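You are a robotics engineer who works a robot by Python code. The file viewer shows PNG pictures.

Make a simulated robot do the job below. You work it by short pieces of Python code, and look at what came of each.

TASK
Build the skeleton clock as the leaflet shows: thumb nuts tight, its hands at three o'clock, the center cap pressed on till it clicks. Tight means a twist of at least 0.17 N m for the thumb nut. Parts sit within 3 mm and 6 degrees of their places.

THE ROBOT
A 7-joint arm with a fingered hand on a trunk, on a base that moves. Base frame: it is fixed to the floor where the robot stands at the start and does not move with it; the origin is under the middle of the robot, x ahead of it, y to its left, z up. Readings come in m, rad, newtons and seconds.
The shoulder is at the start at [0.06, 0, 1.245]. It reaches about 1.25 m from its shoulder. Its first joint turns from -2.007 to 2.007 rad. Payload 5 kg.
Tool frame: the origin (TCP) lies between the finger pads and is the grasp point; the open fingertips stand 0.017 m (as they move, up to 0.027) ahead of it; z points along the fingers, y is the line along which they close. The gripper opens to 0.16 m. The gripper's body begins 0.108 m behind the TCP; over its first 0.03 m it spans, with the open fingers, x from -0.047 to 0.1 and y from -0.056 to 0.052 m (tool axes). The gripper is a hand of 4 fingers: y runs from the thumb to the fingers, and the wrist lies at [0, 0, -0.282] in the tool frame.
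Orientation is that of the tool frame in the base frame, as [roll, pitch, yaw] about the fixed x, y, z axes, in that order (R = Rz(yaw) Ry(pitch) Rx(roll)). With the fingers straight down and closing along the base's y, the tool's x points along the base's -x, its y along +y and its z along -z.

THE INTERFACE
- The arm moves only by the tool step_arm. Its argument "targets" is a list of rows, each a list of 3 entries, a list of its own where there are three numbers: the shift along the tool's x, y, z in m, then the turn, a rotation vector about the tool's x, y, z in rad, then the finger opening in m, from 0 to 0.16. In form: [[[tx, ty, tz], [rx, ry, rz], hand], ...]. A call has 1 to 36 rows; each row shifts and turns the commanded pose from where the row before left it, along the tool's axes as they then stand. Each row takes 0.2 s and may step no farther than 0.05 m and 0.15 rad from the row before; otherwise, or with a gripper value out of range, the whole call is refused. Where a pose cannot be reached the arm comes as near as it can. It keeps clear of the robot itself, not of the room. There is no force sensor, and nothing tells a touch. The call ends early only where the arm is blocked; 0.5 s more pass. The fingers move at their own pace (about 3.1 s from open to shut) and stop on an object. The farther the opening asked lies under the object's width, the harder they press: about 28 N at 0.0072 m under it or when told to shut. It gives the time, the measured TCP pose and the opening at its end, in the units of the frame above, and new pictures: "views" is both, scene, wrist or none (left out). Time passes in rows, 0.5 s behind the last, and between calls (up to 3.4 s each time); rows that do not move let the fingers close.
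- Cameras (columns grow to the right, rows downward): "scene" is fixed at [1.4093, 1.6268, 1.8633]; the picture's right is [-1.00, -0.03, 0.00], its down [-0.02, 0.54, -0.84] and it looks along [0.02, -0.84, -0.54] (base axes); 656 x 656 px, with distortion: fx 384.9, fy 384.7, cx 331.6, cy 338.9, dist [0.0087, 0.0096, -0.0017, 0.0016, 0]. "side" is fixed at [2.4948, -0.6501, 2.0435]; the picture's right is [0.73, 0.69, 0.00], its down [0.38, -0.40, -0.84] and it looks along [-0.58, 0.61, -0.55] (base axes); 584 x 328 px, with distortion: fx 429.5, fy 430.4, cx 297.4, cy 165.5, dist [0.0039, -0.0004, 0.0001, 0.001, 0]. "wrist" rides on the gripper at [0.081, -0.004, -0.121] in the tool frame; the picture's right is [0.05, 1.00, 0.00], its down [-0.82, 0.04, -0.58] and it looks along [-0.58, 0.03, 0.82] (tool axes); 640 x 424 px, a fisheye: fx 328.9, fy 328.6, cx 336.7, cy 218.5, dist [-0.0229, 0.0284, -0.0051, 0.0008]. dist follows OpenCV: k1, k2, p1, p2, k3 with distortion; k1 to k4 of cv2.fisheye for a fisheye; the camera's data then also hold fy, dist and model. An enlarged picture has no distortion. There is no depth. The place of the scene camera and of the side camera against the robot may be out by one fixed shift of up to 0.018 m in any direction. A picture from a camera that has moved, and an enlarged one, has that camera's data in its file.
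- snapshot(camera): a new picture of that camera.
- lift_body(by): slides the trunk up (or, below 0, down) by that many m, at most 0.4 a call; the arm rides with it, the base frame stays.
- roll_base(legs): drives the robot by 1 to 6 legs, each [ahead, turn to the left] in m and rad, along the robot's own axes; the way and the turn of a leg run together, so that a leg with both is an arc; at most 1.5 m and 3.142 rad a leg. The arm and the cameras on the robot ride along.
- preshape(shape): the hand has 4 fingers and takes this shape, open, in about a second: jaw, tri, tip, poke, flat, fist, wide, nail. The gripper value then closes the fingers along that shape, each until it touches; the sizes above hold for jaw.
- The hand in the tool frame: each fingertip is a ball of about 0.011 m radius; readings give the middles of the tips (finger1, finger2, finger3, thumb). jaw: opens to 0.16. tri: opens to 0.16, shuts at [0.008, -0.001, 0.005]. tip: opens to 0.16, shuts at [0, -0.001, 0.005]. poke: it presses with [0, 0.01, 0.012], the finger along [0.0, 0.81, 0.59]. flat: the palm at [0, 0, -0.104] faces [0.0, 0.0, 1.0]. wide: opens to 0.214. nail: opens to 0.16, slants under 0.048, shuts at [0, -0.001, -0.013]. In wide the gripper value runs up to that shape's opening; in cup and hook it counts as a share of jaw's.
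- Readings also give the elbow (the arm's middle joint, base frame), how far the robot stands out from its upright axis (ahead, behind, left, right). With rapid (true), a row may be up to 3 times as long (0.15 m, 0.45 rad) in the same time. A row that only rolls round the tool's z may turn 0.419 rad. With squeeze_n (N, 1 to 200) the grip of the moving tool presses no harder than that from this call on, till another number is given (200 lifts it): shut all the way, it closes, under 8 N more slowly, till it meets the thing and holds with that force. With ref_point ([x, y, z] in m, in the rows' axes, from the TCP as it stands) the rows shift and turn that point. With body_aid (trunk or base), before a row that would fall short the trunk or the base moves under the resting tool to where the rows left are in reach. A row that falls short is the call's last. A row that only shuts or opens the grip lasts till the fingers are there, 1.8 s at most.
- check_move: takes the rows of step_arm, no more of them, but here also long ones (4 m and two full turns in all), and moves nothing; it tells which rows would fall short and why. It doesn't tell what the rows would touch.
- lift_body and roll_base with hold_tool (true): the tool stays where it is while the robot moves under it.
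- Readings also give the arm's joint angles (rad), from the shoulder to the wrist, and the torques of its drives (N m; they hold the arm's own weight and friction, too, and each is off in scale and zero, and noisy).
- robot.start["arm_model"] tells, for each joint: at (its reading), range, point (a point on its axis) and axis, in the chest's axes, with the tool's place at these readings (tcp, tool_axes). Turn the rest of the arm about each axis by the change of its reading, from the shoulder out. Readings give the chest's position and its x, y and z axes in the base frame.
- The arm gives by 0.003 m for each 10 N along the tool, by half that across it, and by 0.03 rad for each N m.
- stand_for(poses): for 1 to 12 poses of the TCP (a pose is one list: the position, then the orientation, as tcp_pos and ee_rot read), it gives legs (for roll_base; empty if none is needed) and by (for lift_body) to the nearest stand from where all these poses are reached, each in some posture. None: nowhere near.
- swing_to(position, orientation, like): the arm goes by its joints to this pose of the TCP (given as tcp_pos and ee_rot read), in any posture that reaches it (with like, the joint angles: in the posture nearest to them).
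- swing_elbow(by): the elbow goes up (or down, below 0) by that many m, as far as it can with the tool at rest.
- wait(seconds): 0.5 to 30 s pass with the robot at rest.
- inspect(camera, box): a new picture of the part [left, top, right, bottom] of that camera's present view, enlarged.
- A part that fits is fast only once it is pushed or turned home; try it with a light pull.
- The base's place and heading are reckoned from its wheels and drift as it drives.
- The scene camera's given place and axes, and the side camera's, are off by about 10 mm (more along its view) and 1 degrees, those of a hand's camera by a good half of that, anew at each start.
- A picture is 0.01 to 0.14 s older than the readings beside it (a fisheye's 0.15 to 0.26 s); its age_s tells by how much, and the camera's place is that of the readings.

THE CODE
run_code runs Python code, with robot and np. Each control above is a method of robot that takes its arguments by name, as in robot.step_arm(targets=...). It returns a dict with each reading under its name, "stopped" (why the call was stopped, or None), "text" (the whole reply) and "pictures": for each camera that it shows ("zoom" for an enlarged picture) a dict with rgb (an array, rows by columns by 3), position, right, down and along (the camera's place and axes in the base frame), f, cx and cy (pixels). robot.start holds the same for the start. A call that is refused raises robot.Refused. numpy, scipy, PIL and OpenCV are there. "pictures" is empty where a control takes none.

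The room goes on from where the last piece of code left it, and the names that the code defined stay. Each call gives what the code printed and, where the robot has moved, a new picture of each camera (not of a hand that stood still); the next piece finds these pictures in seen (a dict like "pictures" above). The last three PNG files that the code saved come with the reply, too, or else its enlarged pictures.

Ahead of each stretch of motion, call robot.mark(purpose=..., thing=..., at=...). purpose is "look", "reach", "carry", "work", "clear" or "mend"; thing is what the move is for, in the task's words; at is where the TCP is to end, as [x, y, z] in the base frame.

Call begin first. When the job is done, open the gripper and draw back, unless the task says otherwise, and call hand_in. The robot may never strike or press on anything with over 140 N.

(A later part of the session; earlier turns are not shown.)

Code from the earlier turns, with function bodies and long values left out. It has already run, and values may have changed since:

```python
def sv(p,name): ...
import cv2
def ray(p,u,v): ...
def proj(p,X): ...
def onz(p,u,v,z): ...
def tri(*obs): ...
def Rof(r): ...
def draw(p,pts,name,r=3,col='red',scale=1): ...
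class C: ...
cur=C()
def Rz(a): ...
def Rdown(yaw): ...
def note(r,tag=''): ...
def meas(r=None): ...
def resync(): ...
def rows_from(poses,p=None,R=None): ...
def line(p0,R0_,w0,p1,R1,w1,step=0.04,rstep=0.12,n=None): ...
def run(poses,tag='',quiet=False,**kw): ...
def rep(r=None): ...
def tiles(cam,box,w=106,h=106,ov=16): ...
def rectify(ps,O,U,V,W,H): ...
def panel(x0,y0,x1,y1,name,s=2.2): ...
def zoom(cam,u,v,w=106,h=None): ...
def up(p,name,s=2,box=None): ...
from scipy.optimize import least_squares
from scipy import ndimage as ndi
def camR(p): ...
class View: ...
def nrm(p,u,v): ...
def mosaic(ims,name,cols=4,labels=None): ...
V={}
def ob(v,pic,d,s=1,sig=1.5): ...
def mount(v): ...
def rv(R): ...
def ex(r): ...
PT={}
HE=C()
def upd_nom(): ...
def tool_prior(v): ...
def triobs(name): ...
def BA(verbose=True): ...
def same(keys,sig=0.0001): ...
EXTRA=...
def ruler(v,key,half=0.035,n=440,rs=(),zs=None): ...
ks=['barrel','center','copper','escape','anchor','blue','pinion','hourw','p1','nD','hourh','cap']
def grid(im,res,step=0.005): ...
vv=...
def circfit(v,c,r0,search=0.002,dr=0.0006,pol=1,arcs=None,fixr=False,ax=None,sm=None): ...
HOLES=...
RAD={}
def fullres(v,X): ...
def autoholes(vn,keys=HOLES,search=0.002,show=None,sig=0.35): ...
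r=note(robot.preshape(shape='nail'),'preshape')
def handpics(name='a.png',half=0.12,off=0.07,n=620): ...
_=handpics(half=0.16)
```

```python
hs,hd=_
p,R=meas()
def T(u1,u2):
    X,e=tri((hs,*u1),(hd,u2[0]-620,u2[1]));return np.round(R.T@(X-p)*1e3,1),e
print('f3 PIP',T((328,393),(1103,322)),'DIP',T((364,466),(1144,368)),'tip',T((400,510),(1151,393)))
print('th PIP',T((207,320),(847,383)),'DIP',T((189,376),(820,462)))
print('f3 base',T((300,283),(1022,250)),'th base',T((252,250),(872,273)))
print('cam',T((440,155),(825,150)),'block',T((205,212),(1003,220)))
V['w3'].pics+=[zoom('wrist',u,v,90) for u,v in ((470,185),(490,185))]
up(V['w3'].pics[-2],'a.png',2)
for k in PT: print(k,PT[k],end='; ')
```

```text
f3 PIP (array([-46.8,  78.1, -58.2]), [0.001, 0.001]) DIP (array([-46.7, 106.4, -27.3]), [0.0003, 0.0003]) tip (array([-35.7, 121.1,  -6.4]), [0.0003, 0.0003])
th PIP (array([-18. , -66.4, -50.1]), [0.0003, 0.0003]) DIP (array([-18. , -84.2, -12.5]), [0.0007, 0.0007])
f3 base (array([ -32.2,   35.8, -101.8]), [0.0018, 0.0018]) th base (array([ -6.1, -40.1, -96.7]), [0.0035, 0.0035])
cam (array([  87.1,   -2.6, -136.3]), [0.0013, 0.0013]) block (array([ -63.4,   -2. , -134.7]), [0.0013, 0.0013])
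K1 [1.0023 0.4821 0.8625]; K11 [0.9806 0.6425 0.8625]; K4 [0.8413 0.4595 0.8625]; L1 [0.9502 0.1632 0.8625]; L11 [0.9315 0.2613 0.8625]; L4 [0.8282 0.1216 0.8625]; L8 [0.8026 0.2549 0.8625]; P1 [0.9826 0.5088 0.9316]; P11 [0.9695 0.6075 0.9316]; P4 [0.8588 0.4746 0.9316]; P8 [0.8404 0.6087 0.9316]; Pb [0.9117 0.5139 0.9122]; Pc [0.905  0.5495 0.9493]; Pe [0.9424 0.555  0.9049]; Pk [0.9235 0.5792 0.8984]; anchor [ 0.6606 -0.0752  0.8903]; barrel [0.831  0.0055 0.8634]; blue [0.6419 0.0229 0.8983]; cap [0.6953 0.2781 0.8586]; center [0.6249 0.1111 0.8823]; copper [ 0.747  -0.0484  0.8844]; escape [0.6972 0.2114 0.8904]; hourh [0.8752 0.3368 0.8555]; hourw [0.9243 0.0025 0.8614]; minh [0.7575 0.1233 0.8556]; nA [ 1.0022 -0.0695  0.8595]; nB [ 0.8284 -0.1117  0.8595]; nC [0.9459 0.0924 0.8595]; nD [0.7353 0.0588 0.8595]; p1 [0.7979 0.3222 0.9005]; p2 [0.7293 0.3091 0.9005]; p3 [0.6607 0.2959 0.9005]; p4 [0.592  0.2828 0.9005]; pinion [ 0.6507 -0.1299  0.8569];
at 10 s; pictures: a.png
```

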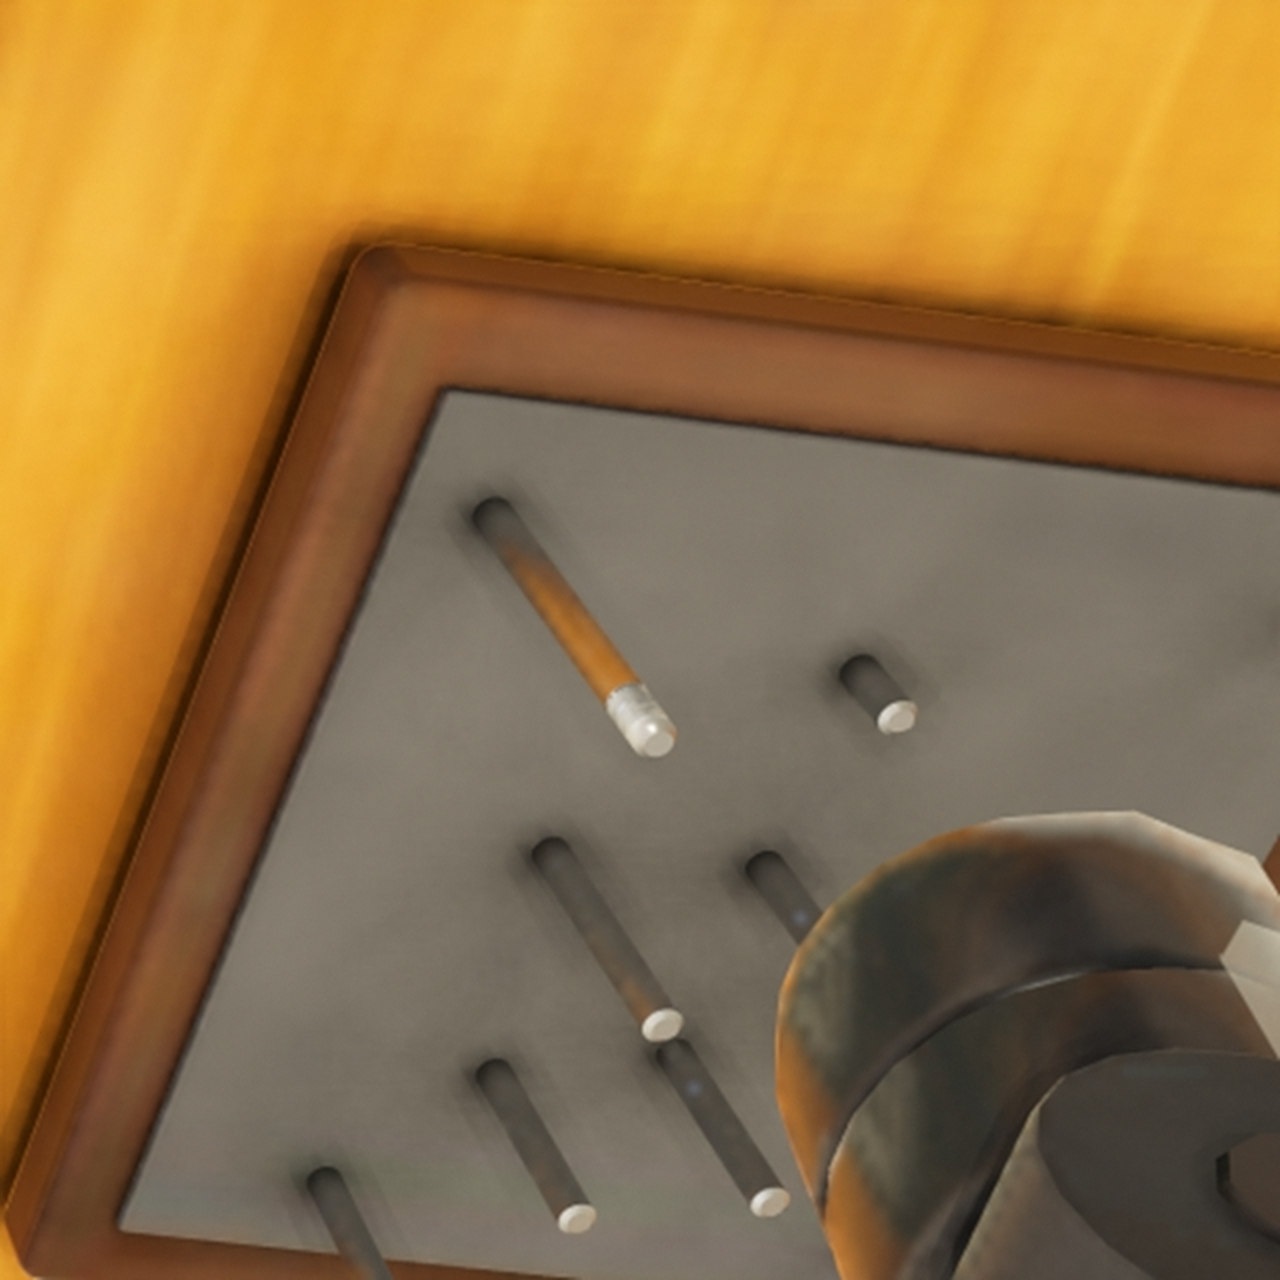

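```python
def ease(n):
    t=np.arange(1,n+1)/n
    return t*t*(3-2*t) if n>2 else t
def path(pts,R1=None,w1=None,vmax=0.04,rmax=0.12,blend=0.04,rspan=(0,1),wspan=(0,1),p0=None,R0_=None,w0=None,nmin=1):
    """smooth path from the commanded pose through pts (rounded corners), turning and opening on the way"""
    p0=cur.p if p0 is None else p0;R0_=cur.R if R0_ is None else R0_;w0=cur.w if w0 is None else w0
    w1=w0 if w1 is None else w1
    P=[np.array(p0,float)]+[np.array(q,float) for q in pts];D=[P[0]]
    for i in range(1,len(P)-1):
        a_,b_=P[i-1]-P[i],P[i+1]-P[i];la,lb=np.linalg.norm(a_),np.linalg.norm(b_)
        if la<1e-9 or lb<1e-9: continue
        s,e=P[i]+a_/la*min(blend,la*0.5),P[i]+b_/lb*min(blend,lb*0.5)
        D+=[(1-t)**2*s+2*t*(1-t)*P[i]+t*t*e for t in np.linspace(0,1,12)]
    D=np.array(D+[P[-1]]);L=np.r_[0,np.cumsum(np.linalg.norm(np.diff(D,axis=0),axis=1))]
    if R1 is None: f=lambda s:R0_;ang=0
    elif np.isscalar(R1): f=lambda s:Rz(R1*s)@R0_;ang=abs(R1)   # a number: turn by that much about the vertical
    elif isinstance(R1,tuple): # (turn about the vertical, final orientation)
        r_=rv((Rz(R1[0])@R0_).T@R1[1]);f=lambda s:Rz(R1[0]*s)@R0_@ex(r_*s);ang=abs(R1[0])+np.linalg.norm(r_)
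    else: r_=rv(R0_.T@R1);f=lambda s:R0_@ex(r_*s);ang=np.linalg.norm(r_)
    n=max(nmin,1)
    while True:
        t=np.arange(0,n+1)/n
        if n>4:
            k=min(0.3,3/n);vel=np.minimum(1,np.minimum((t[1:]-.5/n)/k,(1-t[1:]+.5/n)/k));s=np.r_[0,np.cumsum(vel)];s/=s[-1]
        else: s=t
        sr=np.clip((s-rspan[0])/(rspan[1]-rspan[0]),0,1)
        if np.diff(s).max()*L[-1]<=vmax+1e-9 and np.diff(sr).max()*ang<=rmax+1e-9: break
        n+=1
    sw=np.clip((s-wspan[0])/(wspan[1]-wspan[0]),0,1)
    return [(np.array([np.interp(s[i]*L[-1],L,D[:,k]) for k in range(3)]) if L[-1]>0 else P[0],f(sr[i]),w0+(w1-w0)*sw[i]) for i in range(1,n+1)]
def newview(name,r=None):
    r=r or cur.last
    b=r['pictures']['wrist'] if 'wrist' in r.get('pictures',{}) else robot.snapshot(camera='wrist')['pictures']['wrist']
    v=View(name,'wrist',b,[],r,(cur.p.copy(),cur.R.copy()));pt,Rt=tool_prior(v);v.tp,v.tR=pt,Rt;v.p=pt+Rt@HE.p;v.R=Rt@HE.R;return v
def visible(v,X,m=12):
    u=v.pix(v.base,X)[0];return m<u[0]<640-m and m<u[1]<424-m and (X-v.p)@v.R[:,2]>0.02
def cover(v,pts):
    for X in pts:
        if visible(v,X):
            u=v.pix(v.base,X)[0]
            if not any(abs(u[0]-a_)<32 and abs(u[1]-b_)<32 for a_,b_ in getattr(v,'cen',[])):
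                v.shoot(X);v.cen=getattr(v,'cen',[])+[(np.clip(u[0],45,595),np.clip(u[1],45,379))]
ps=path([[0.831,0.0055,0.985],[0.831,0.0055,0.935]],Rdown(-0.47),0.062,wspan=(0,0.6),rspan=(0,0.85))
print(len(ps),robot.check_move(targets=rows_from(ps))['text'])
r=run(ps,'to barrel');print(r['fingertips'],r['joint angles'])
v=V['w4']=newview('w4');cover(v,[PT[k] for k in HOLES])
p,R=meas();tips=np.array(r['fingertips'])@R.T+p;cover(v,tips)
hp=handpics(half=0.11,off=0.04,n=800)
```

```text
13 every row is in reach
fingertips at the last pose, as now bent (base frame): [[0.859, 0.127, 0.945], [0.872, 0.086, 0.927], [0.912, 0.1, 0.945], [0.789, -0.077, 0.929]]
t 13.4 tcp [0.8316 0.0052 0.9326] err mm [ 0.6 -0.3 -2.4] rot err mrad [-2.3  1.2 -4.6] w 0.062 tq [-0.6, -42.81, 0.36, -10.3, 0.01, 0.14, 0.11]
[[0.03, 0.1206, -0.0119], [-0.0007, 0.0392, -0.0008], [-0.03, 0.1196, -0.0113], [-0.0001, -0.0417, -0.0018]] [0.639, 0.84, 0.157, 1.66, -0.201, 0.665, -1.267]
at 13 s; pictures: scene, wrist, side, a.png
```

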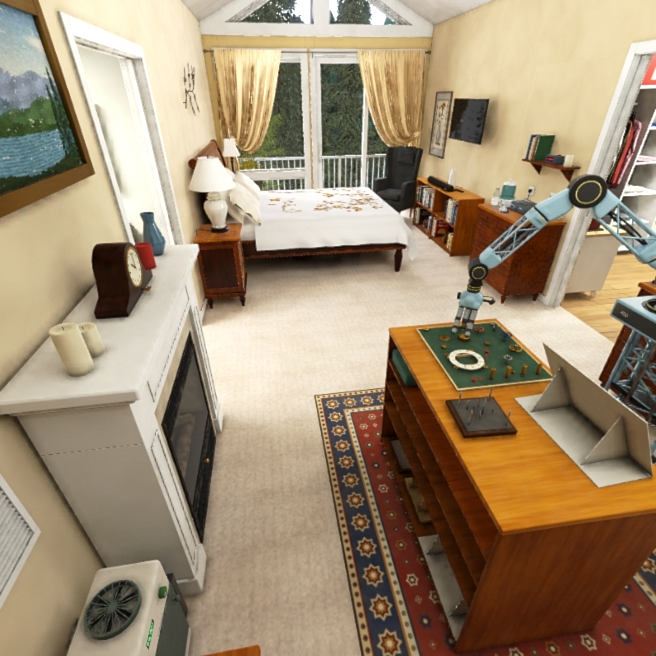

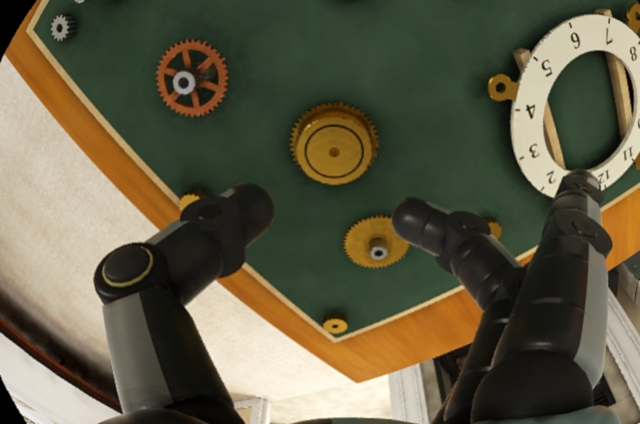

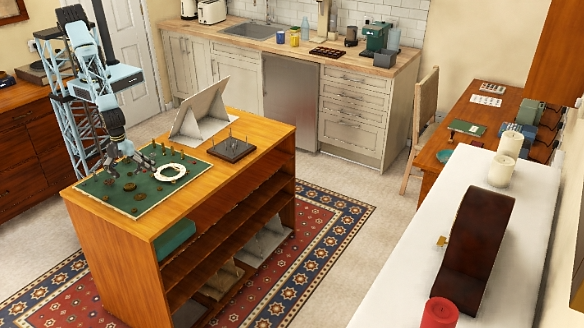

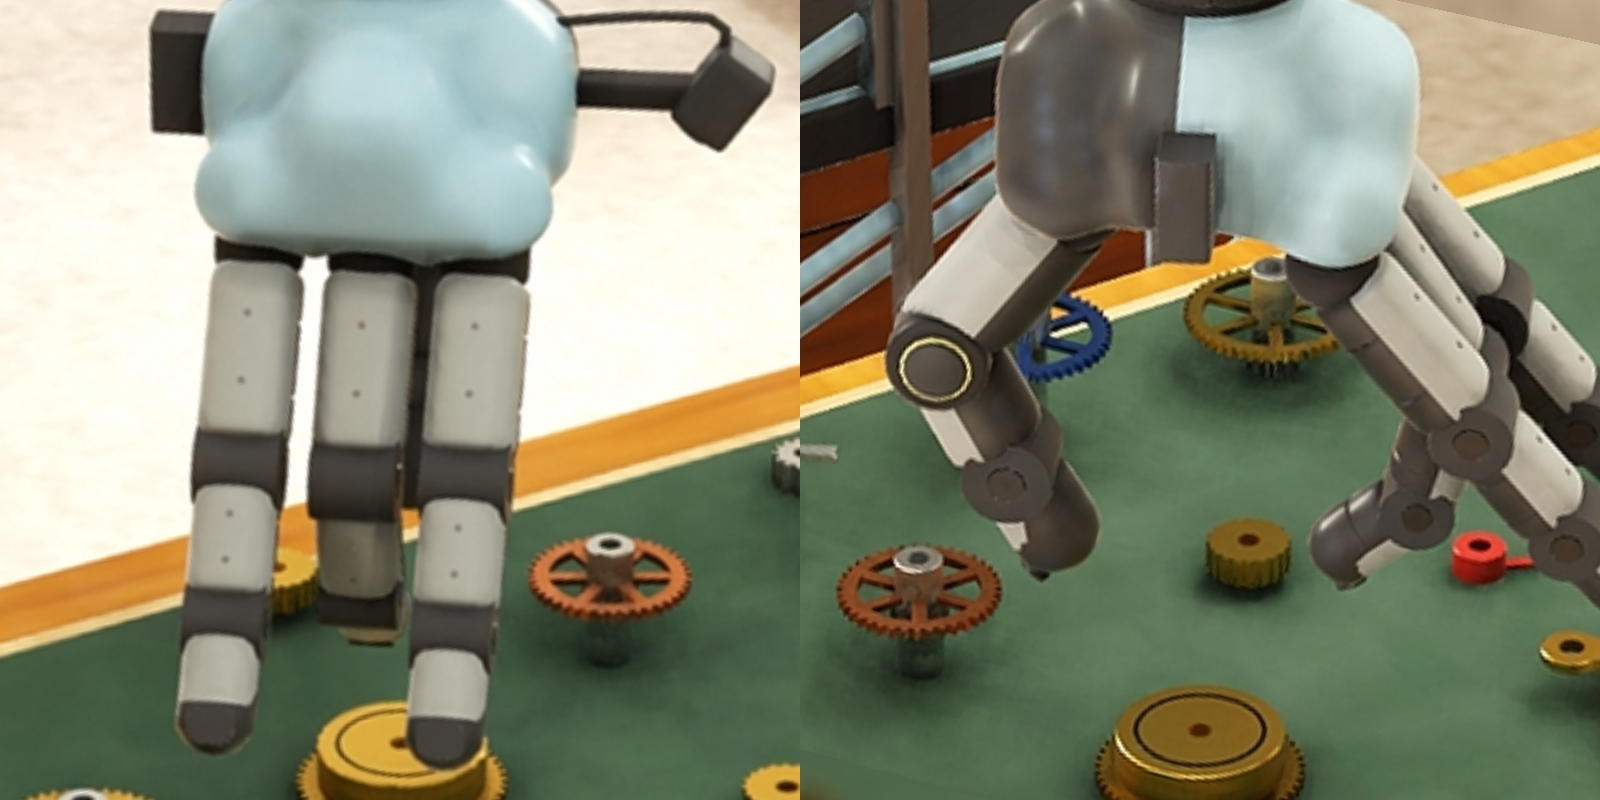

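```python
autoholes('w4',search=0.004,show='b.png');BA()
def fixedview(cam):
    v0=V[cam];v=View('t',cam,v0.base);v.p=v0.p;v.R=v0.R;return v
v=V['w4'];tips=np.array(v.read['fingertips'])@v.tR.T+v.tp
fs,fd=fixedview('scene'),fixedview('side');fs.shoot(tips.mean(0));fd.shoot(tips.mean(0));fd.shoot(tips[2])
ims=[]
for w_ in (v,fs,fd):
    for t_ in tips:
        q=w_.virt(t_,0.022,400);im=q['rgb'].copy();cv2.circle(im,(200,200),int(0.011/0.022*200),(0,255,0),1);ims.append(im)
mosaic(ims,'a.png',4);print(v.tp,v.cmd[0],rv(v.tR@v.cmd[1].T))
```

```text
cost 22.2 n 189 HE dp mm [ 5.67 -3.14 -0.79] +- [1.79 1.8  4.54] dr mrad [-2.2  6.6 -6.4] +- [1.1 2.6 3.5] odo [-2.   3.   6.2  0.6  2.8  0.8]
scene 32 rms 0.37 d [  7.4   0.4  -1.8 -10.7  -6.9   4. ] []
side 33 rms 0.76 d [  0.6  -5.5  -4.9   0.6  -3.5 -12.8] []
w0 12 rms 0.35 d [-0.4  7.1  0.1  1.4 -1.   6.3] []
w1 17 rms 0.27 d [-1.8  6.6  1.1 -0.1 -2.   6.3] []
w2 17 rms 0.2 d [ 0.2  3.1  0.2 -1.7 -1.7  0.8] []
w3 18 rms 0.41 d [ 0.1 -0.3 -1.4  0.6  0.8  0.2] []
w4 7 rms 0.29 d [-0.1  0.2 -0.1  0.9  1.1  0.1] []
[0.8319 0.0051 0.9327] [0.831  0.0055 0.935 ] [-0.0018  0.0024 -0.0048]
at 13 s; pictures: b.png, a.png
```

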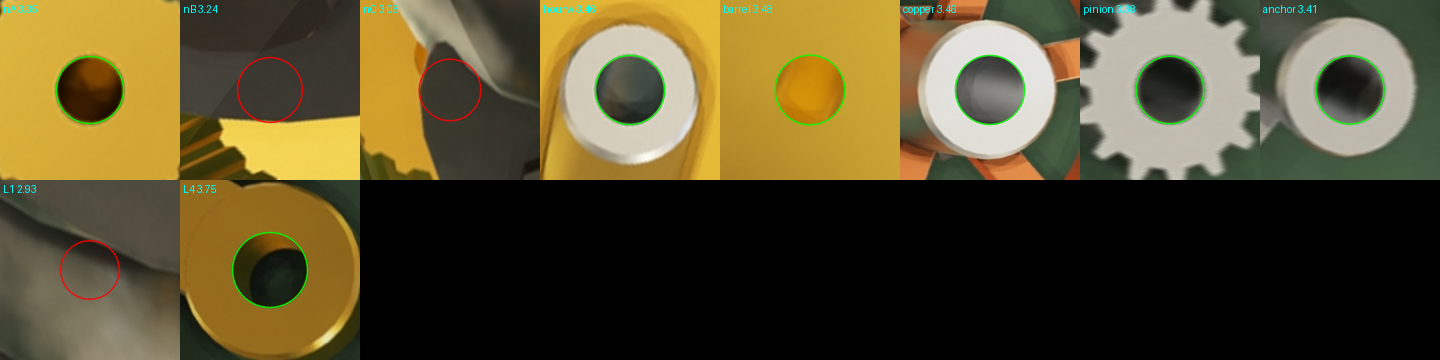

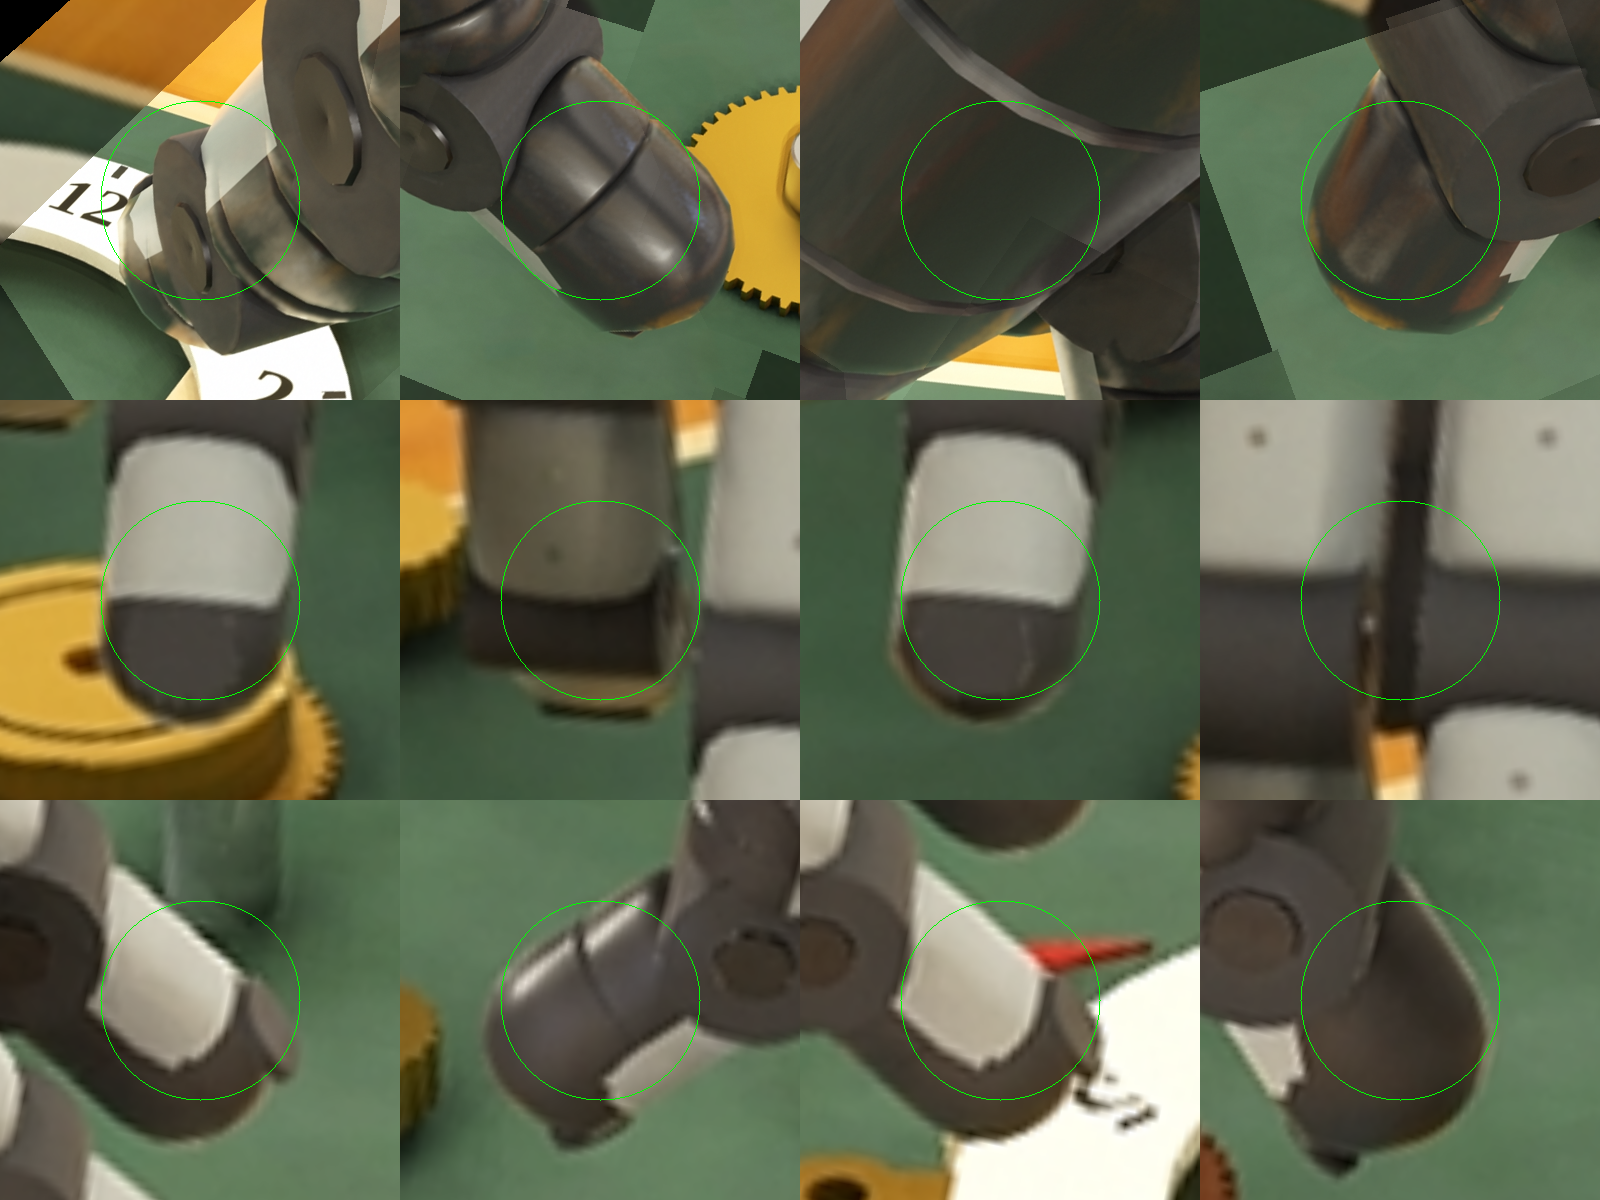

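```python
TIPOB=[]
def tipob(vn,cam,i,u,w,half=0.022,n=400,sig=0.0007):
    v=V[vn];w_=v if cam=='wrist' else V[cam];t=np.array(v.read['fingertips'][i]);X=v.tR@t+v.tp
    q=w_.virt(X,half,4);Y=X+((u-(n-1)/2)*q['right']+(w-(n-1)/2)*q['down'])*2*half/n
    TIPOB.append((v,w_,t,w_.norm(Y)[0],sig/((X-w_.p)@w_.R[:,2])))
for a_ in [('wrist',1,234,232),('wrist',3,214,232),('scene',0,197,226),('scene',2,189,226),('side',0,182,243),('side',1,184,240),('side',2,188,241),('side',3,184,252)]: tipob('w4',*a_)
def tipres(): return np.concatenate([(w_.norm(v.tR@t+v.tp)[0]-xy)/s for v,w_,t,xy,s in TIPOB])
EXTRA.append(tipres);BA();print(np.round(tipres(),1).reshape(-1,2).T)
for k in ('barrel','nA','p1','K1','Pc','hourh'): print(k,PT[k],np.round(BA.sd[k]*1e3,1))
print(V['w4'].tp)
# finger joints in this slanted pinch
p,R=V['w4'].tp,V['w4'].tR
hs,hd=hp
dS=V['side'].p-hd['position']
def onx(u,w,x):
    o,d=ray(hd,u-800,w);o=R.T@(o+dS-p);d=R.T@d;return np.round((o+d*(x-o[0])/d[0])*1e3,1)
print('th PIP',onx(935,370,-0.015),'DIP',onx(1007,483,-0.014),'f2 DIP',onx(1417,519,-0.013),'f3 PIP',onx(1469,445,-0.043),'DIP',onx(1568,551,-0.043),'nail th',onx(1042,578,-0.004),'nail f2',onx(1340,590,-0.004))
```

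```text
cost 32.4 n 205 HE dp mm [ 6.31 -1.34 -6.12] +- [0.45 0.41 0.44] dr mrad [-2.2  7.5 -8.7] +- [1.1 1.9 2.4] odo [-1.1  2.6  6.2  1.3  3.4  0.9]
scene 32 rms 0.38 d [  3.4   4.    3.3 -10.8  -6.8   6.5] []
side 33 rms 0.76 d [  2.1   0.3   0.5   0.7  -3.5 -10.5] []
w0 12 rms 0.35 d [ 0.5  6.7  0.2  1.7 -1.   6.3] []
w1 17 rms 0.27 d [-0.8  6.2  1.2  0.2 -2.   6.3] []
w2 17 rms 0.2 d [ 0.9  3.8  0.1 -1.6 -1.3  0.9] []
w3 18 rms 0.41 d [ 0.5 -0.2 -1.4  1.   0.8  0.2] []
w4 7 rms 0.28 d [-0.5  0.1 -0.1  1.5  0.8  0.2] []
[[ 2.5 -0.6 -0.8  0.7  0.1 -0.3 -1.  -0.8]
 [-0.7  1.8  0.7  0.9  0.2  0.6  0.7 -1.4]]
barrel [0.8282 0.0043 0.8682] [0.8 0.7 0.8]
nA [ 0.9997 -0.0704  0.8642] [1.  1.  0.8]
p1 [0.7942 0.3213 0.9052] [0.8 0.7 0.7]
K1 [0.9985 0.4818 0.8671] [1.4 1.4 1.1]
Pc [0.9008 0.5491 0.9539] [1.5 1.5 1.2]
hourh [0.8716 0.336  0.8602] [0.9 0.8 0.8]
[0.8315 0.0051 0.9327]
th PIP [-15.  -68.7 -60.5] DIP [-14.  -49.5 -25. ] f2 DIP [-13.   63.7 -19.8] f3 PIP [-43.   79.2 -62.6] DIP [-43.  106.6 -30.8] nail th [ -4.  -41.2  11.7] nail f2 [-4.  42.1 10.3]
at 13 s; pictures: none, as the robot has not moved
```

```python
ob('w3',V['w3'].pics[-2],dict(P4=(654,742),Pr=(897,716),Pb=(662,1024),Pa=(576,1217),Pe=(768,1200),K4=(442,387),K1=(118,1229)),2,0.8)
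BA(False)
PINS=['P1','P4','P8','P11','Pc','Pb','Pa','Pe','Pk','Pr']
for k in PINS+['K1','K4','K11']: print(k,PT[k],np.round((PT[k]-PT['Pc'])*1e3,1))
ZM=PT['hourh'][2]-0.008; ZP=PT['K1'][2]
def ik2(b,d,l1,l2,sg):
    D=np.linalg.norm(d-b);u=(d-b)/D;a_=(l1*l1-l2*l2+D*D)/(2*D);h=np.sqrt(max(l1*l1-a_*a_,0));n=np.array([u[1],-u[0]])*sg
    return b+u*a_+n*h
def handmodel(gap,shape):
    """spheres (x,y,z,r,group) in the tool frame; group 0 = pinching tips"""
    if shape=='nail':
        zt=np.interp(gap,[0,0.059,0.16],[-0.013,-0.0013,0.005]);af=np.radians(np.interp(gap,[0,0.059],[70,50]));at=np.radians(np.interp(gap,[0,0.059],[50,20]))
    else: zt=0.005;af=at=np.radians(5)
    out=[]
    def chain(x,pts,rs,g):
        for i in range(len(pts)-1):
            for t in np.linspace(0,1,9): out.append([x,*(pts[i]+(pts[i+1]-pts[i])*t),rs[i]+(rs[i+1]-rs[i])*t,g if i==len(pts)-2 else 1])
    for sg,al,b,l1 in ((1,af,np.array([0.04,-0.112]),0.063),(-1,at,np.array([-0.04,-0.112]),0.060)):
        t=np.array([sg*(gap/2+0.011)-0.001,zt]);d=t+0.024*np.array([sg*np.sin(al),-np.cos(al)])
        chain(0,[b,ik2(b,d,l1,0.041,sg),d,t],[0.014,0.015,0.0135,0.011],0)
    for x in (-0.03,0.03): chain(x,[np.array([0.04,-0.112]),np.array([0.079,-0.0626]),np.array([0.1066,-0.031]),np.array([0.1205,-0.0112])],[0.014,0.0145,0.0135,0.011],1)
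    for x in np.linspace(-0.035,0.09,8):
        for y in ((-0.04,0,0.04) if x<0.04 else (0,)): out.append([x,y,-0.125,0.018,1])
    return np.array(out),zt
def clear(p,R,H,obst):
    X=H[:,:3]@R.T+p;best=(9,'')
    for name,c,r_,z0,z1 in obst:
        dr=np.hypot(X[:,0]-c[0],X[:,1]-c[1])-r_;dz=np.maximum(z0-X[:,2],X[:,2]-z1)
        d=np.hypot(np.maximum(dr,0),np.maximum(dz,0))+np.minimum(np.maximum(dr,dz),0)-H[:,3]
        if d.min()<best[0]: best=(d.min(),name)
    return best
def pinobs(skip=()): return [(k,PT[k],0.003,ZP,PT[k][2]) for k in PINS if k not in skip]
def scan(c,gaps,shape,obst,tilt=0,step=5,rng=(-250,110),lift=(0,)):
    """c: where the middle between the tip balls is to be"""
    out=[]
    for a_ in range(rng[0],rng[1],step):
        R=Rdown(np.radians(a_))@ex([0,np.radians(tilt),0]);b=(9,'')
        for g in gaps:
            H,zt=handmodel(g,shape)
            for l in lift: b=min(b,clear(np.array(c)+[0,0,l]-R@[0,-0.001,zt],R,H,obst))
        out.append((a_,round(b[0]*1e3,1),b[1]))
    return out
for shp in ('nail','tip'):
  for tilt in (0,-10,10):
    o=scan([*PT['Pr'][:2],ZP+0.015],(0.048,0.056),shp,pinobs(['Pr']),tilt,step=3);print(shp,tilt,[(int(a_),float(b_),c_) for a_,b_,c_ in sorted(o,key=lambda t:-t[1])[:6]])
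```

```text
P1 [0.9787 0.5085 0.9362] [ 77.9 -40.5 -17.7]
P4 [0.8548 0.4741 0.9362] [-46.1 -74.9 -17.7]
P8 [0.8361 0.6082 0.9362] [-64.7  59.2 -17.7]
P11 [0.9653 0.6074 0.9362] [ 64.5  58.3 -17.7]
Pc [0.9009 0.5491 0.9539] [0. 0. 0.]
Pb [0.9076 0.5139 0.9169] [  6.7 -35.2 -37. ]
Pa [0.9501 0.5267 0.9078] [ 49.2 -22.4 -46. ]
Pe [0.9382 0.5542 0.9089] [ 37.3   5.1 -44.9]
Pk [0.9194 0.5789 0.9028] [ 18.5  29.8 -51. ]
Pr [0.8639 0.544  0.8821] [-37.   -5.  -71.7]
K1 [0.9986 0.4803 0.8662] [ 97.8 -68.8 -87.7]
K4 [0.8374 0.4573 0.8662] [-63.5 -91.8 -87.7]
K11 [0.9761 0.6418 0.8662] [ 75.2  92.7 -87.7]
nail 0 [(-31, 7.8, 'P11'), (-28, 6.9, 'P4'), (-223, 5.2, 'Pk'), (-220, 3.4, 'P4'), (-226, 3.3, 'Pk'), (-25, 3.3, 'P4')]
nail -10 [(-31, 13.1, 'P11'), (-28, 12.8, 'P8'), (-25, 10.0, 'P8'), (-22, 7.6, 'P8'), (-34, 7.2, 'P11'), (-19, 4.8, 'P8')]
nail 10 [(-220, 11.3, 'Pk'), (-223, 8.9, 'Pk'), (-217, 8.4, 'P4'), (-226, 6.6, 'Pk'), (-214, 5.3, 'P4'), (-229, 4.5, 'Pk')]
tip 0 [(-223, 8.5, 'Pc'), (-220, 8.4, 'P4'), (-28, 8.3, 'P4'), (-31, 7.8, 'P11'), (-226, 6.7, 'Pc'), (-217, 6.1, 'P4')]
tip -10 [(-28, 17.5, 'P8'), (-25, 14.7, 'P8'), (-31, 14.5, 'P11'), (-22, 11.8, 'P4'), (-19, 8.9, 'P4'), (-34, 8.7, 'P11')]
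tip 10 [(-217, 13.3, 'P4'), (-220, 12.2, 'Pc'), (-223, 10.4, 'Pc'), (-214, 10.4, 'P4'), (-226, 8.6, 'Pc'), (-211, 7.9, 'P4')]
at 13 s; pictures: none, as the robot has not moved
```

```python
def pnp(v,verbose=True,prior=(0.001,0.0025)):
    ks=[k for k in v.obs if k in PT];pt,Rt=tool_prior(v)
    P=np.array([PT[k] for k in ks]).reshape(-1,3);xy=np.array([v.obs[k][0] for k in ks]).reshape(-1,2)
    sg=np.array([np.hypot(v.obs[k][1],0.00008/np.linalg.norm(PT[k]-v.p)) for k in ks])
    def st_(d): v.tp=pt+d[:3];v.tR=ex(d[3:])@Rt;v.p=v.tp+v.tR@HE.p;v.R=v.tR@HE.R
    def res(d):
        st_(d);return np.r_[d[:3]/prior[0],d[3:]/prior[1],((v.norm(P)-xy)/sg[:,None]).ravel() if ks else []]
    s=least_squares(res,np.zeros(6),x_scale=1e-3,loss='soft_l1',f_scale=2.5);st_(s.x)
    sd_=np.sqrt(np.diag(np.linalg.inv(s.jac.T@s.jac)));e=np.linalg.norm(s.fun[6:].reshape(-1,2),axis=1)
    if verbose: print(v.name,'pnp',{k:round(float(q),1) for k,q in zip(ks,e)},'\n  true-read',np.round(s.x*1e3,1),'sd',np.round(sd_*1e3,2),'\n  true',v.tp,'true-cmd',np.round(np.r_[v.tp-v.cmd[0],rv(v.tR@v.cmd[1].T)]*1e3,2))
def adopt(v): cur.p=v.tp.copy();cur.R=v.tR.copy()
def tipmid(v):
    f=np.array(v.read['fingertips']);return v.tR@((f[1]+f[3])/2)+v.tp
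adopt(V['w4'])
Rg=Rdown(np.radians(-29.5));tg=np.r_[PT['barrel'][:2],ZM+0.0118]+Rg@[0,0.001,0]
robot.mark(purpose='reach',thing='barrel',at=list(tg))
r=run(path([tg+[0,0,0.03],tg],Rg,0.057,vmax=0.02,rspan=(0,0.5),wspan=(0,0.3)),'down');print(r['fingertips'])
v=V['w5']=newview('w5');cover(v,[PT[k] for k in HOLES]);autoholes('w5',search=0.002,show='b.png');pnp(v)
print('barrel - tip middle (tool axes)',v.tR.T@(PT['barrel']-tipmid(v))*1e3)
hp=handpics(half=0.06,off=0.0,n=700)
```

```text
t 14.8 tcp [0.8286 0.0043 0.865 ] err mm [-0.1 -0.9  1.1] rot err mrad [6.8 0.8 7.3] w 0.0555 tq [-0.6, -44.17, 0.24, -9.24, -0.01, 0.24, 0.12]
[[0.0302, 0.1236, -0.0154], [0.0008, 0.038, -0.005], [-0.0302, 0.1241, -0.0153], [-0.0001, -0.0413, -0.0072]]
w5 pnp {'barrel': 0.3, 'L4': 0.2} 
  true-read [-0.8 -0.1  3.   1.   0.   0.3] sd [0.15 0.08 0.21 2.19 2.5  1.54] 
  true [0.8273 0.005  0.8673] true-cmd [-1.38 -0.17  3.33  7.84  0.93  7.15]
barrel - tip middle (tool axes) [-1.4588  1.4712  5.1451]
at 15 s; pictures: scene, wrist, side, b.png, a.png
```

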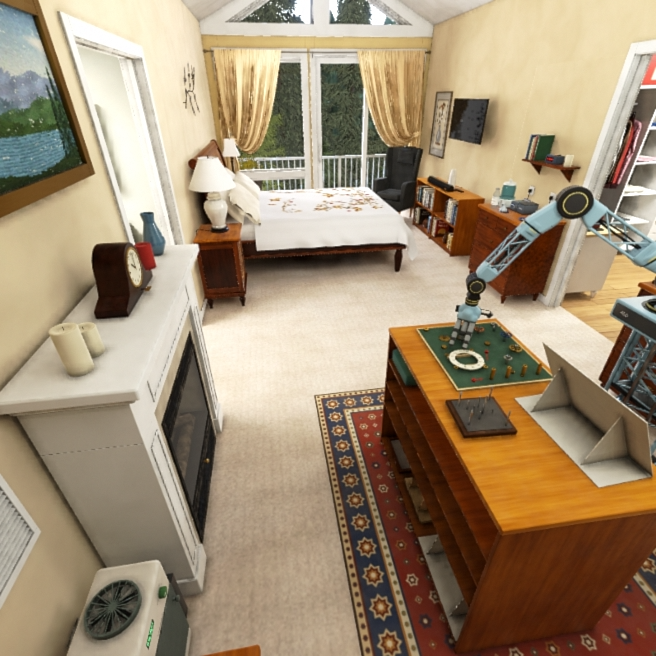

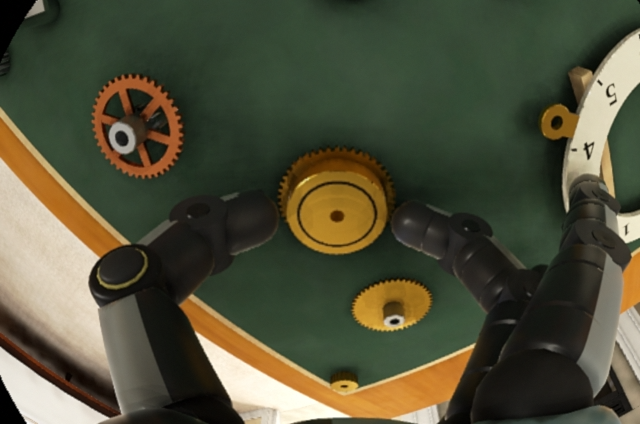

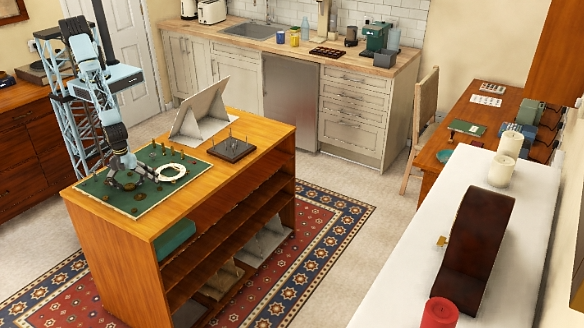

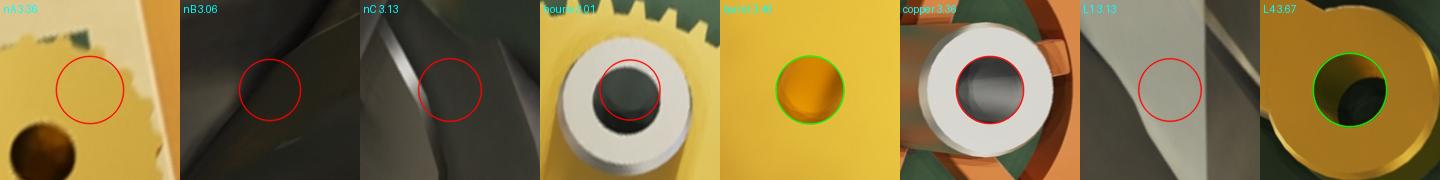

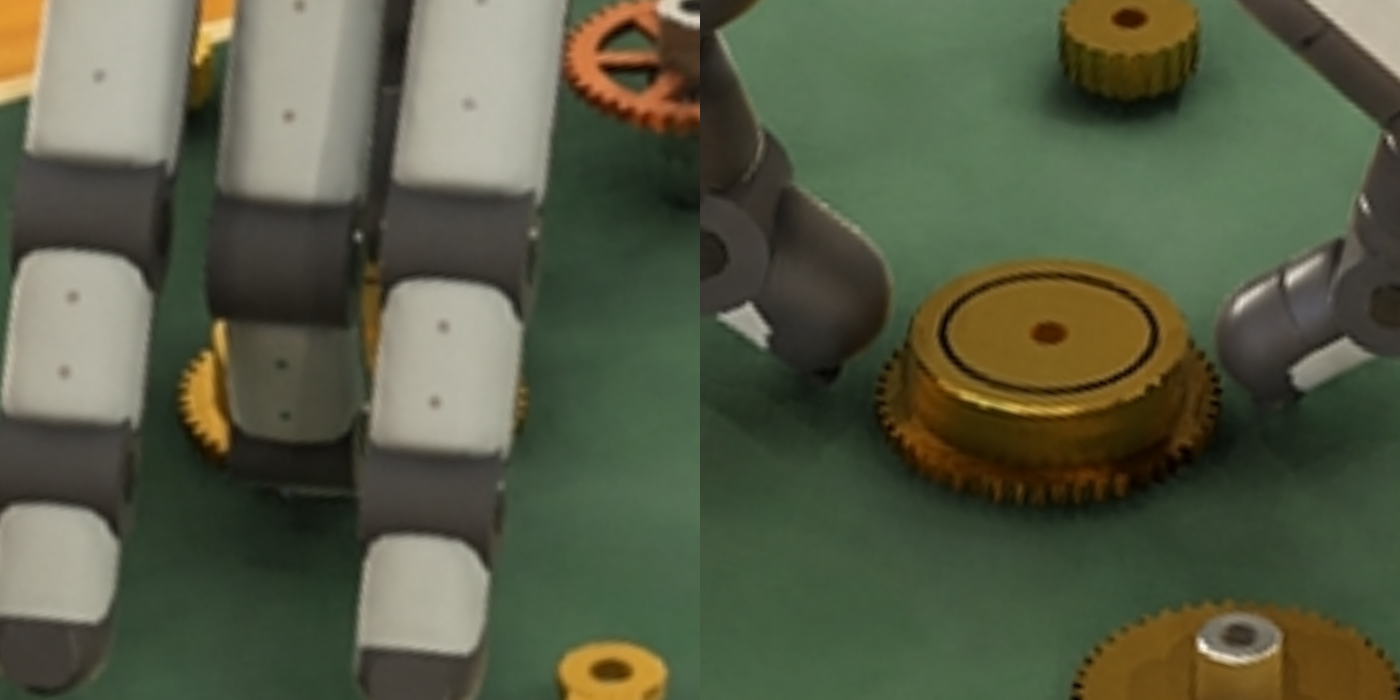

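```python
print('first pose in pic',V['w5'].p0,V['w5'].base['age_s'],[ (p['position'],p['age_s']) for p in V['w5'].pics[1:3]])
autoholes('w5',search=0.001,keys=['barrel','L4','copper','hourw','nA']);pnp(V['w5'])
sn=robot.snapshot(camera='wrist');print(sn['text'],sn.keys())
v=V['w5b']=View('w5b','wrist',sn['pictures']['wrist'],[],cur.last,V['w5'].cmd);v.p=V['w5'].p.copy();v.R=V['w5'].R.copy();print(v.p0)
cover(v,[PT[k] for k in ['barrel','L4','copper','hourw','nA']]);autoholes('w5b',search=0.004,keys=['barrel','L4','copper','hourw','nA'],show='b.png');pnp(v)
print({k:round(x*1e3,3) for k,x in RAD.items() if k[0].startswith('w5')})
```

```text
first pose in pic [0.7545 0.0404 0.9851] 0.21 [(array([0.7545, 0.0404, 0.9851]), 0.21), (array([0.7545, 0.0404, 0.9851]), 0.21)]
w5 pnp {'barrel': 0.6, 'L4': 0.3, 'copper': 0.1, 'hourw': 0.6, 'nA': 0.1} 
  true-read [-0.9 -0.1  3.2 -0.1  1.1 -1. ] sd [0.04 0.07 0.06 1.29 0.78 0.53] 
  true [0.8272 0.005  0.8674] true-cmd [-1.5  -0.16  3.44  6.78  2.    5.85]
taken dict_keys(['stopped', 'text', 'taken', 'pictures'])
[0.7545 0.0404 0.9851]
w5b pnp {'barrel': 0.4, 'L4': 0.2, 'copper': 0.1, 'hourw': 0.1, 'nA': 0.2} 
  true-read [-0.9 -0.2  3.2  0.1  1.  -0.9] sd [0.04 0.07 0.06 1.28 0.77 0.52] 
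  true [0.8272 0.005  0.8674] true-cmd [-1.48 -0.17  3.44  6.93  1.89  5.91]
{('w5', 'barrel'): np.float64(3.478), ('w5', 'L4'): np.float64(3.767), ('w5', 'copper'): np.float64(3.453), ('w5', 'hourw'): np.float64(3.451), ('w5', 'nA'): np.float64(3.343), ('w5b', 'barrel'): np.float64(3.481), ('w5b', 'L4'): np.float64(3.76), ('w5b', 'copper'): np.float64(3.461), ('w5b', 'hourw'): np.float64(3.446), ('w5b', 'nA'): np.float64(3.341)}
at 15 s; pictures: b.png
```

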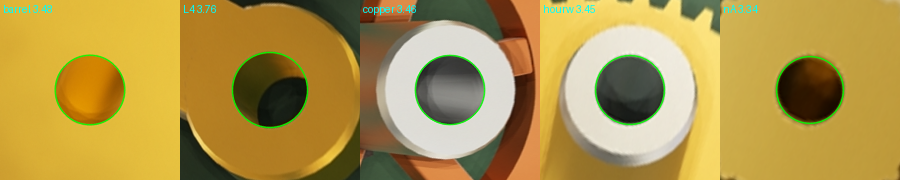

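```python
r=note(robot.wait(seconds=0.5),'wait');rep(r);print(r['fingertips'],r['joint angles'],V['w5'].read['joint angles'],r['chest position'],V['w5'].read['chest position'],V['w4'].read['chest position'])
v=V['w5b']=newview('w5b');print(v.p0,v.base['age_s']);v.p=V['w5'].p.copy();v.R=V['w5'].R.copy()
cover(v,[PT[k] for k in ['barrel','L4','copper','hourw','nA']]);autoholes('w5b',search=0.004,keys=['barrel','L4','copper','hourw','nA']);pnp(v)
```

```text
t 15.3 tcp [0.8283 0.0055 0.8641] err mm [-0.4  0.3  0.2] rot err mrad [ 5.9 -1.   7.3] w 0.0568 tq [-0.36, -44.01, 0.58, -9.47, 0.09, 0.16, 0.09]
[[0.0302, 0.1236, -0.0154], [0.0008, 0.038, -0.005], [-0.0302, 0.1241, -0.0153], [-0.0001, -0.0413, -0.0072]] [0.632, 0.937, 0.138, 1.651, -0.202, 0.574, -1.237] [0.632, 0.937, 0.138, 1.651, -0.202, 0.576, -1.237] [0.0993, 0.2217, 1.2454] [0.0995, 0.2218, 1.2454] [0.0994, 0.2217, 1.2454]
[0.7542 0.0404 0.9855] 0.22
w5b pnp {'barrel': 0.2, 'copper': 0.1, 'hourw': 0.1, 'nA': 0.0} 
  true-read [-0.2  0.1  0.9 -0.1  0.4 -0.5] sd [0.05 0.08 0.09 1.64 0.75 0.58] 
  true [0.8277 0.0058 0.865 ] true-cmd [-0.99  0.68  1.03  6.08 -0.24  6.49]
at 15 s; pictures: scene, wrist, side, 147_zoom.png, 148_zoom.png, 149_zoom.png
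```

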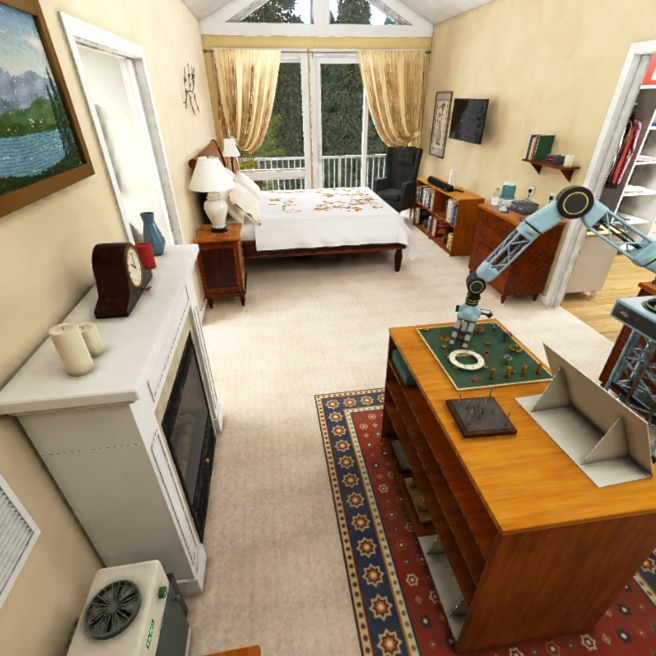

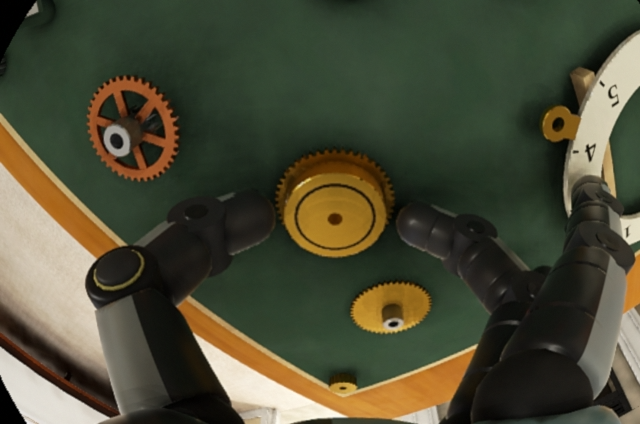

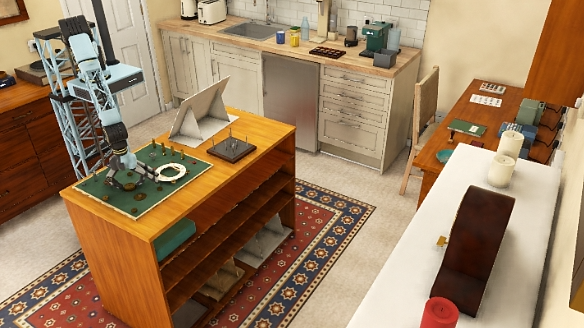

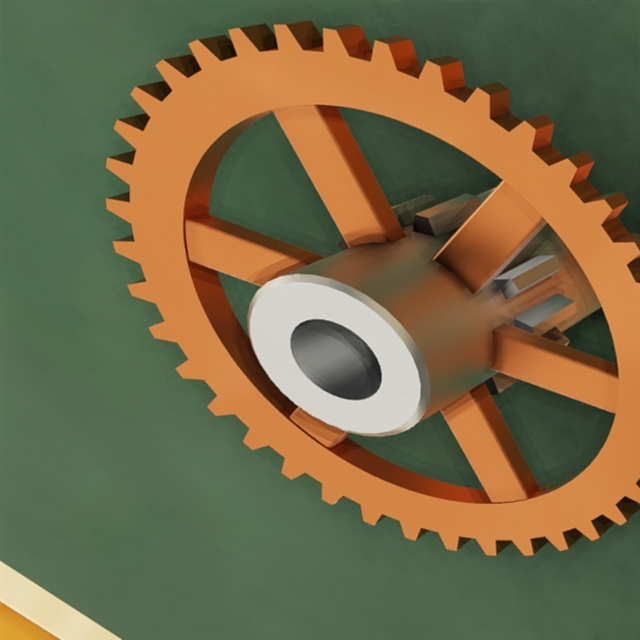

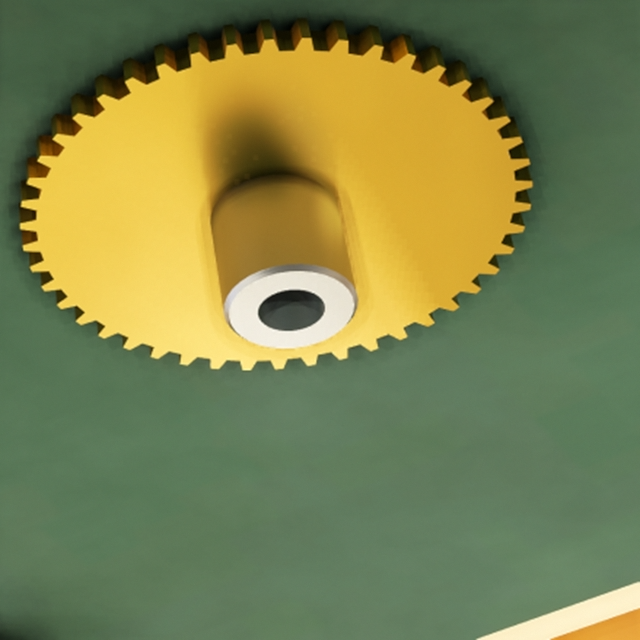

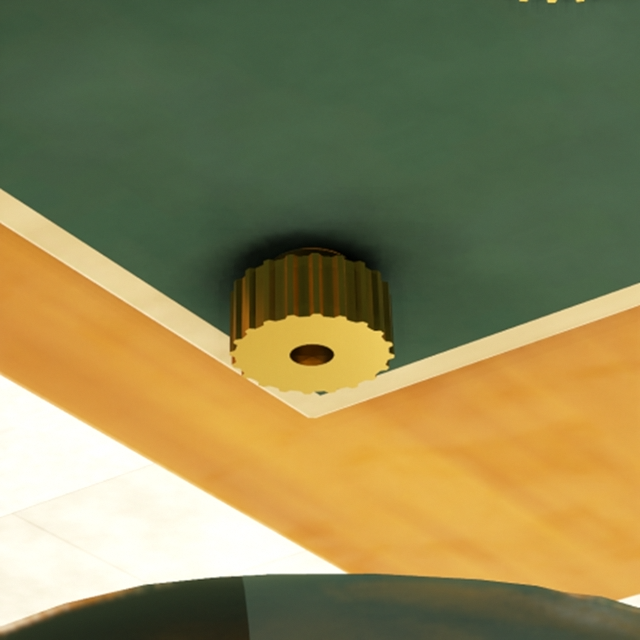

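```python
v=V['w5b'];tips=np.array(v.read['fingertips'])@v.tR.T+v.tp;cover(v,tips[[1,3]])
fs,fd=fixedview('scene'),fixedview('side');fs.shoot(tips.mean(0));fd.shoot(tips[[1,3]].mean(0));fd.shoot(tips[2])
def tipshow(v,name='a.png',which=((0,1),(0,3),(1,0),(1,2),(2,0),(2,1),(2,2),(2,3))):
    tips=np.array(v.read['fingertips'])@v.tR.T+v.tp;ims=[]
    for w_,i in which:
        q=(v,fs,fd)[w_].virt(tips[i],0.022,400);im=q['rgb'].copy();cv2.circle(im,(200,200),int(0.011/0.022*200),(0,255,0),1);ims.append(im)
    mosaic(ims,name,4)
tipshow(v)
print('barrel - tip middle (tool axes)',v.tR.T@(PT['barrel']-tipmid(v))*1e3)
```

```text
barrel - tip middle (tool axes) [-1.5311  0.5603  2.8434]
at 15 s; pictures: a.png
```

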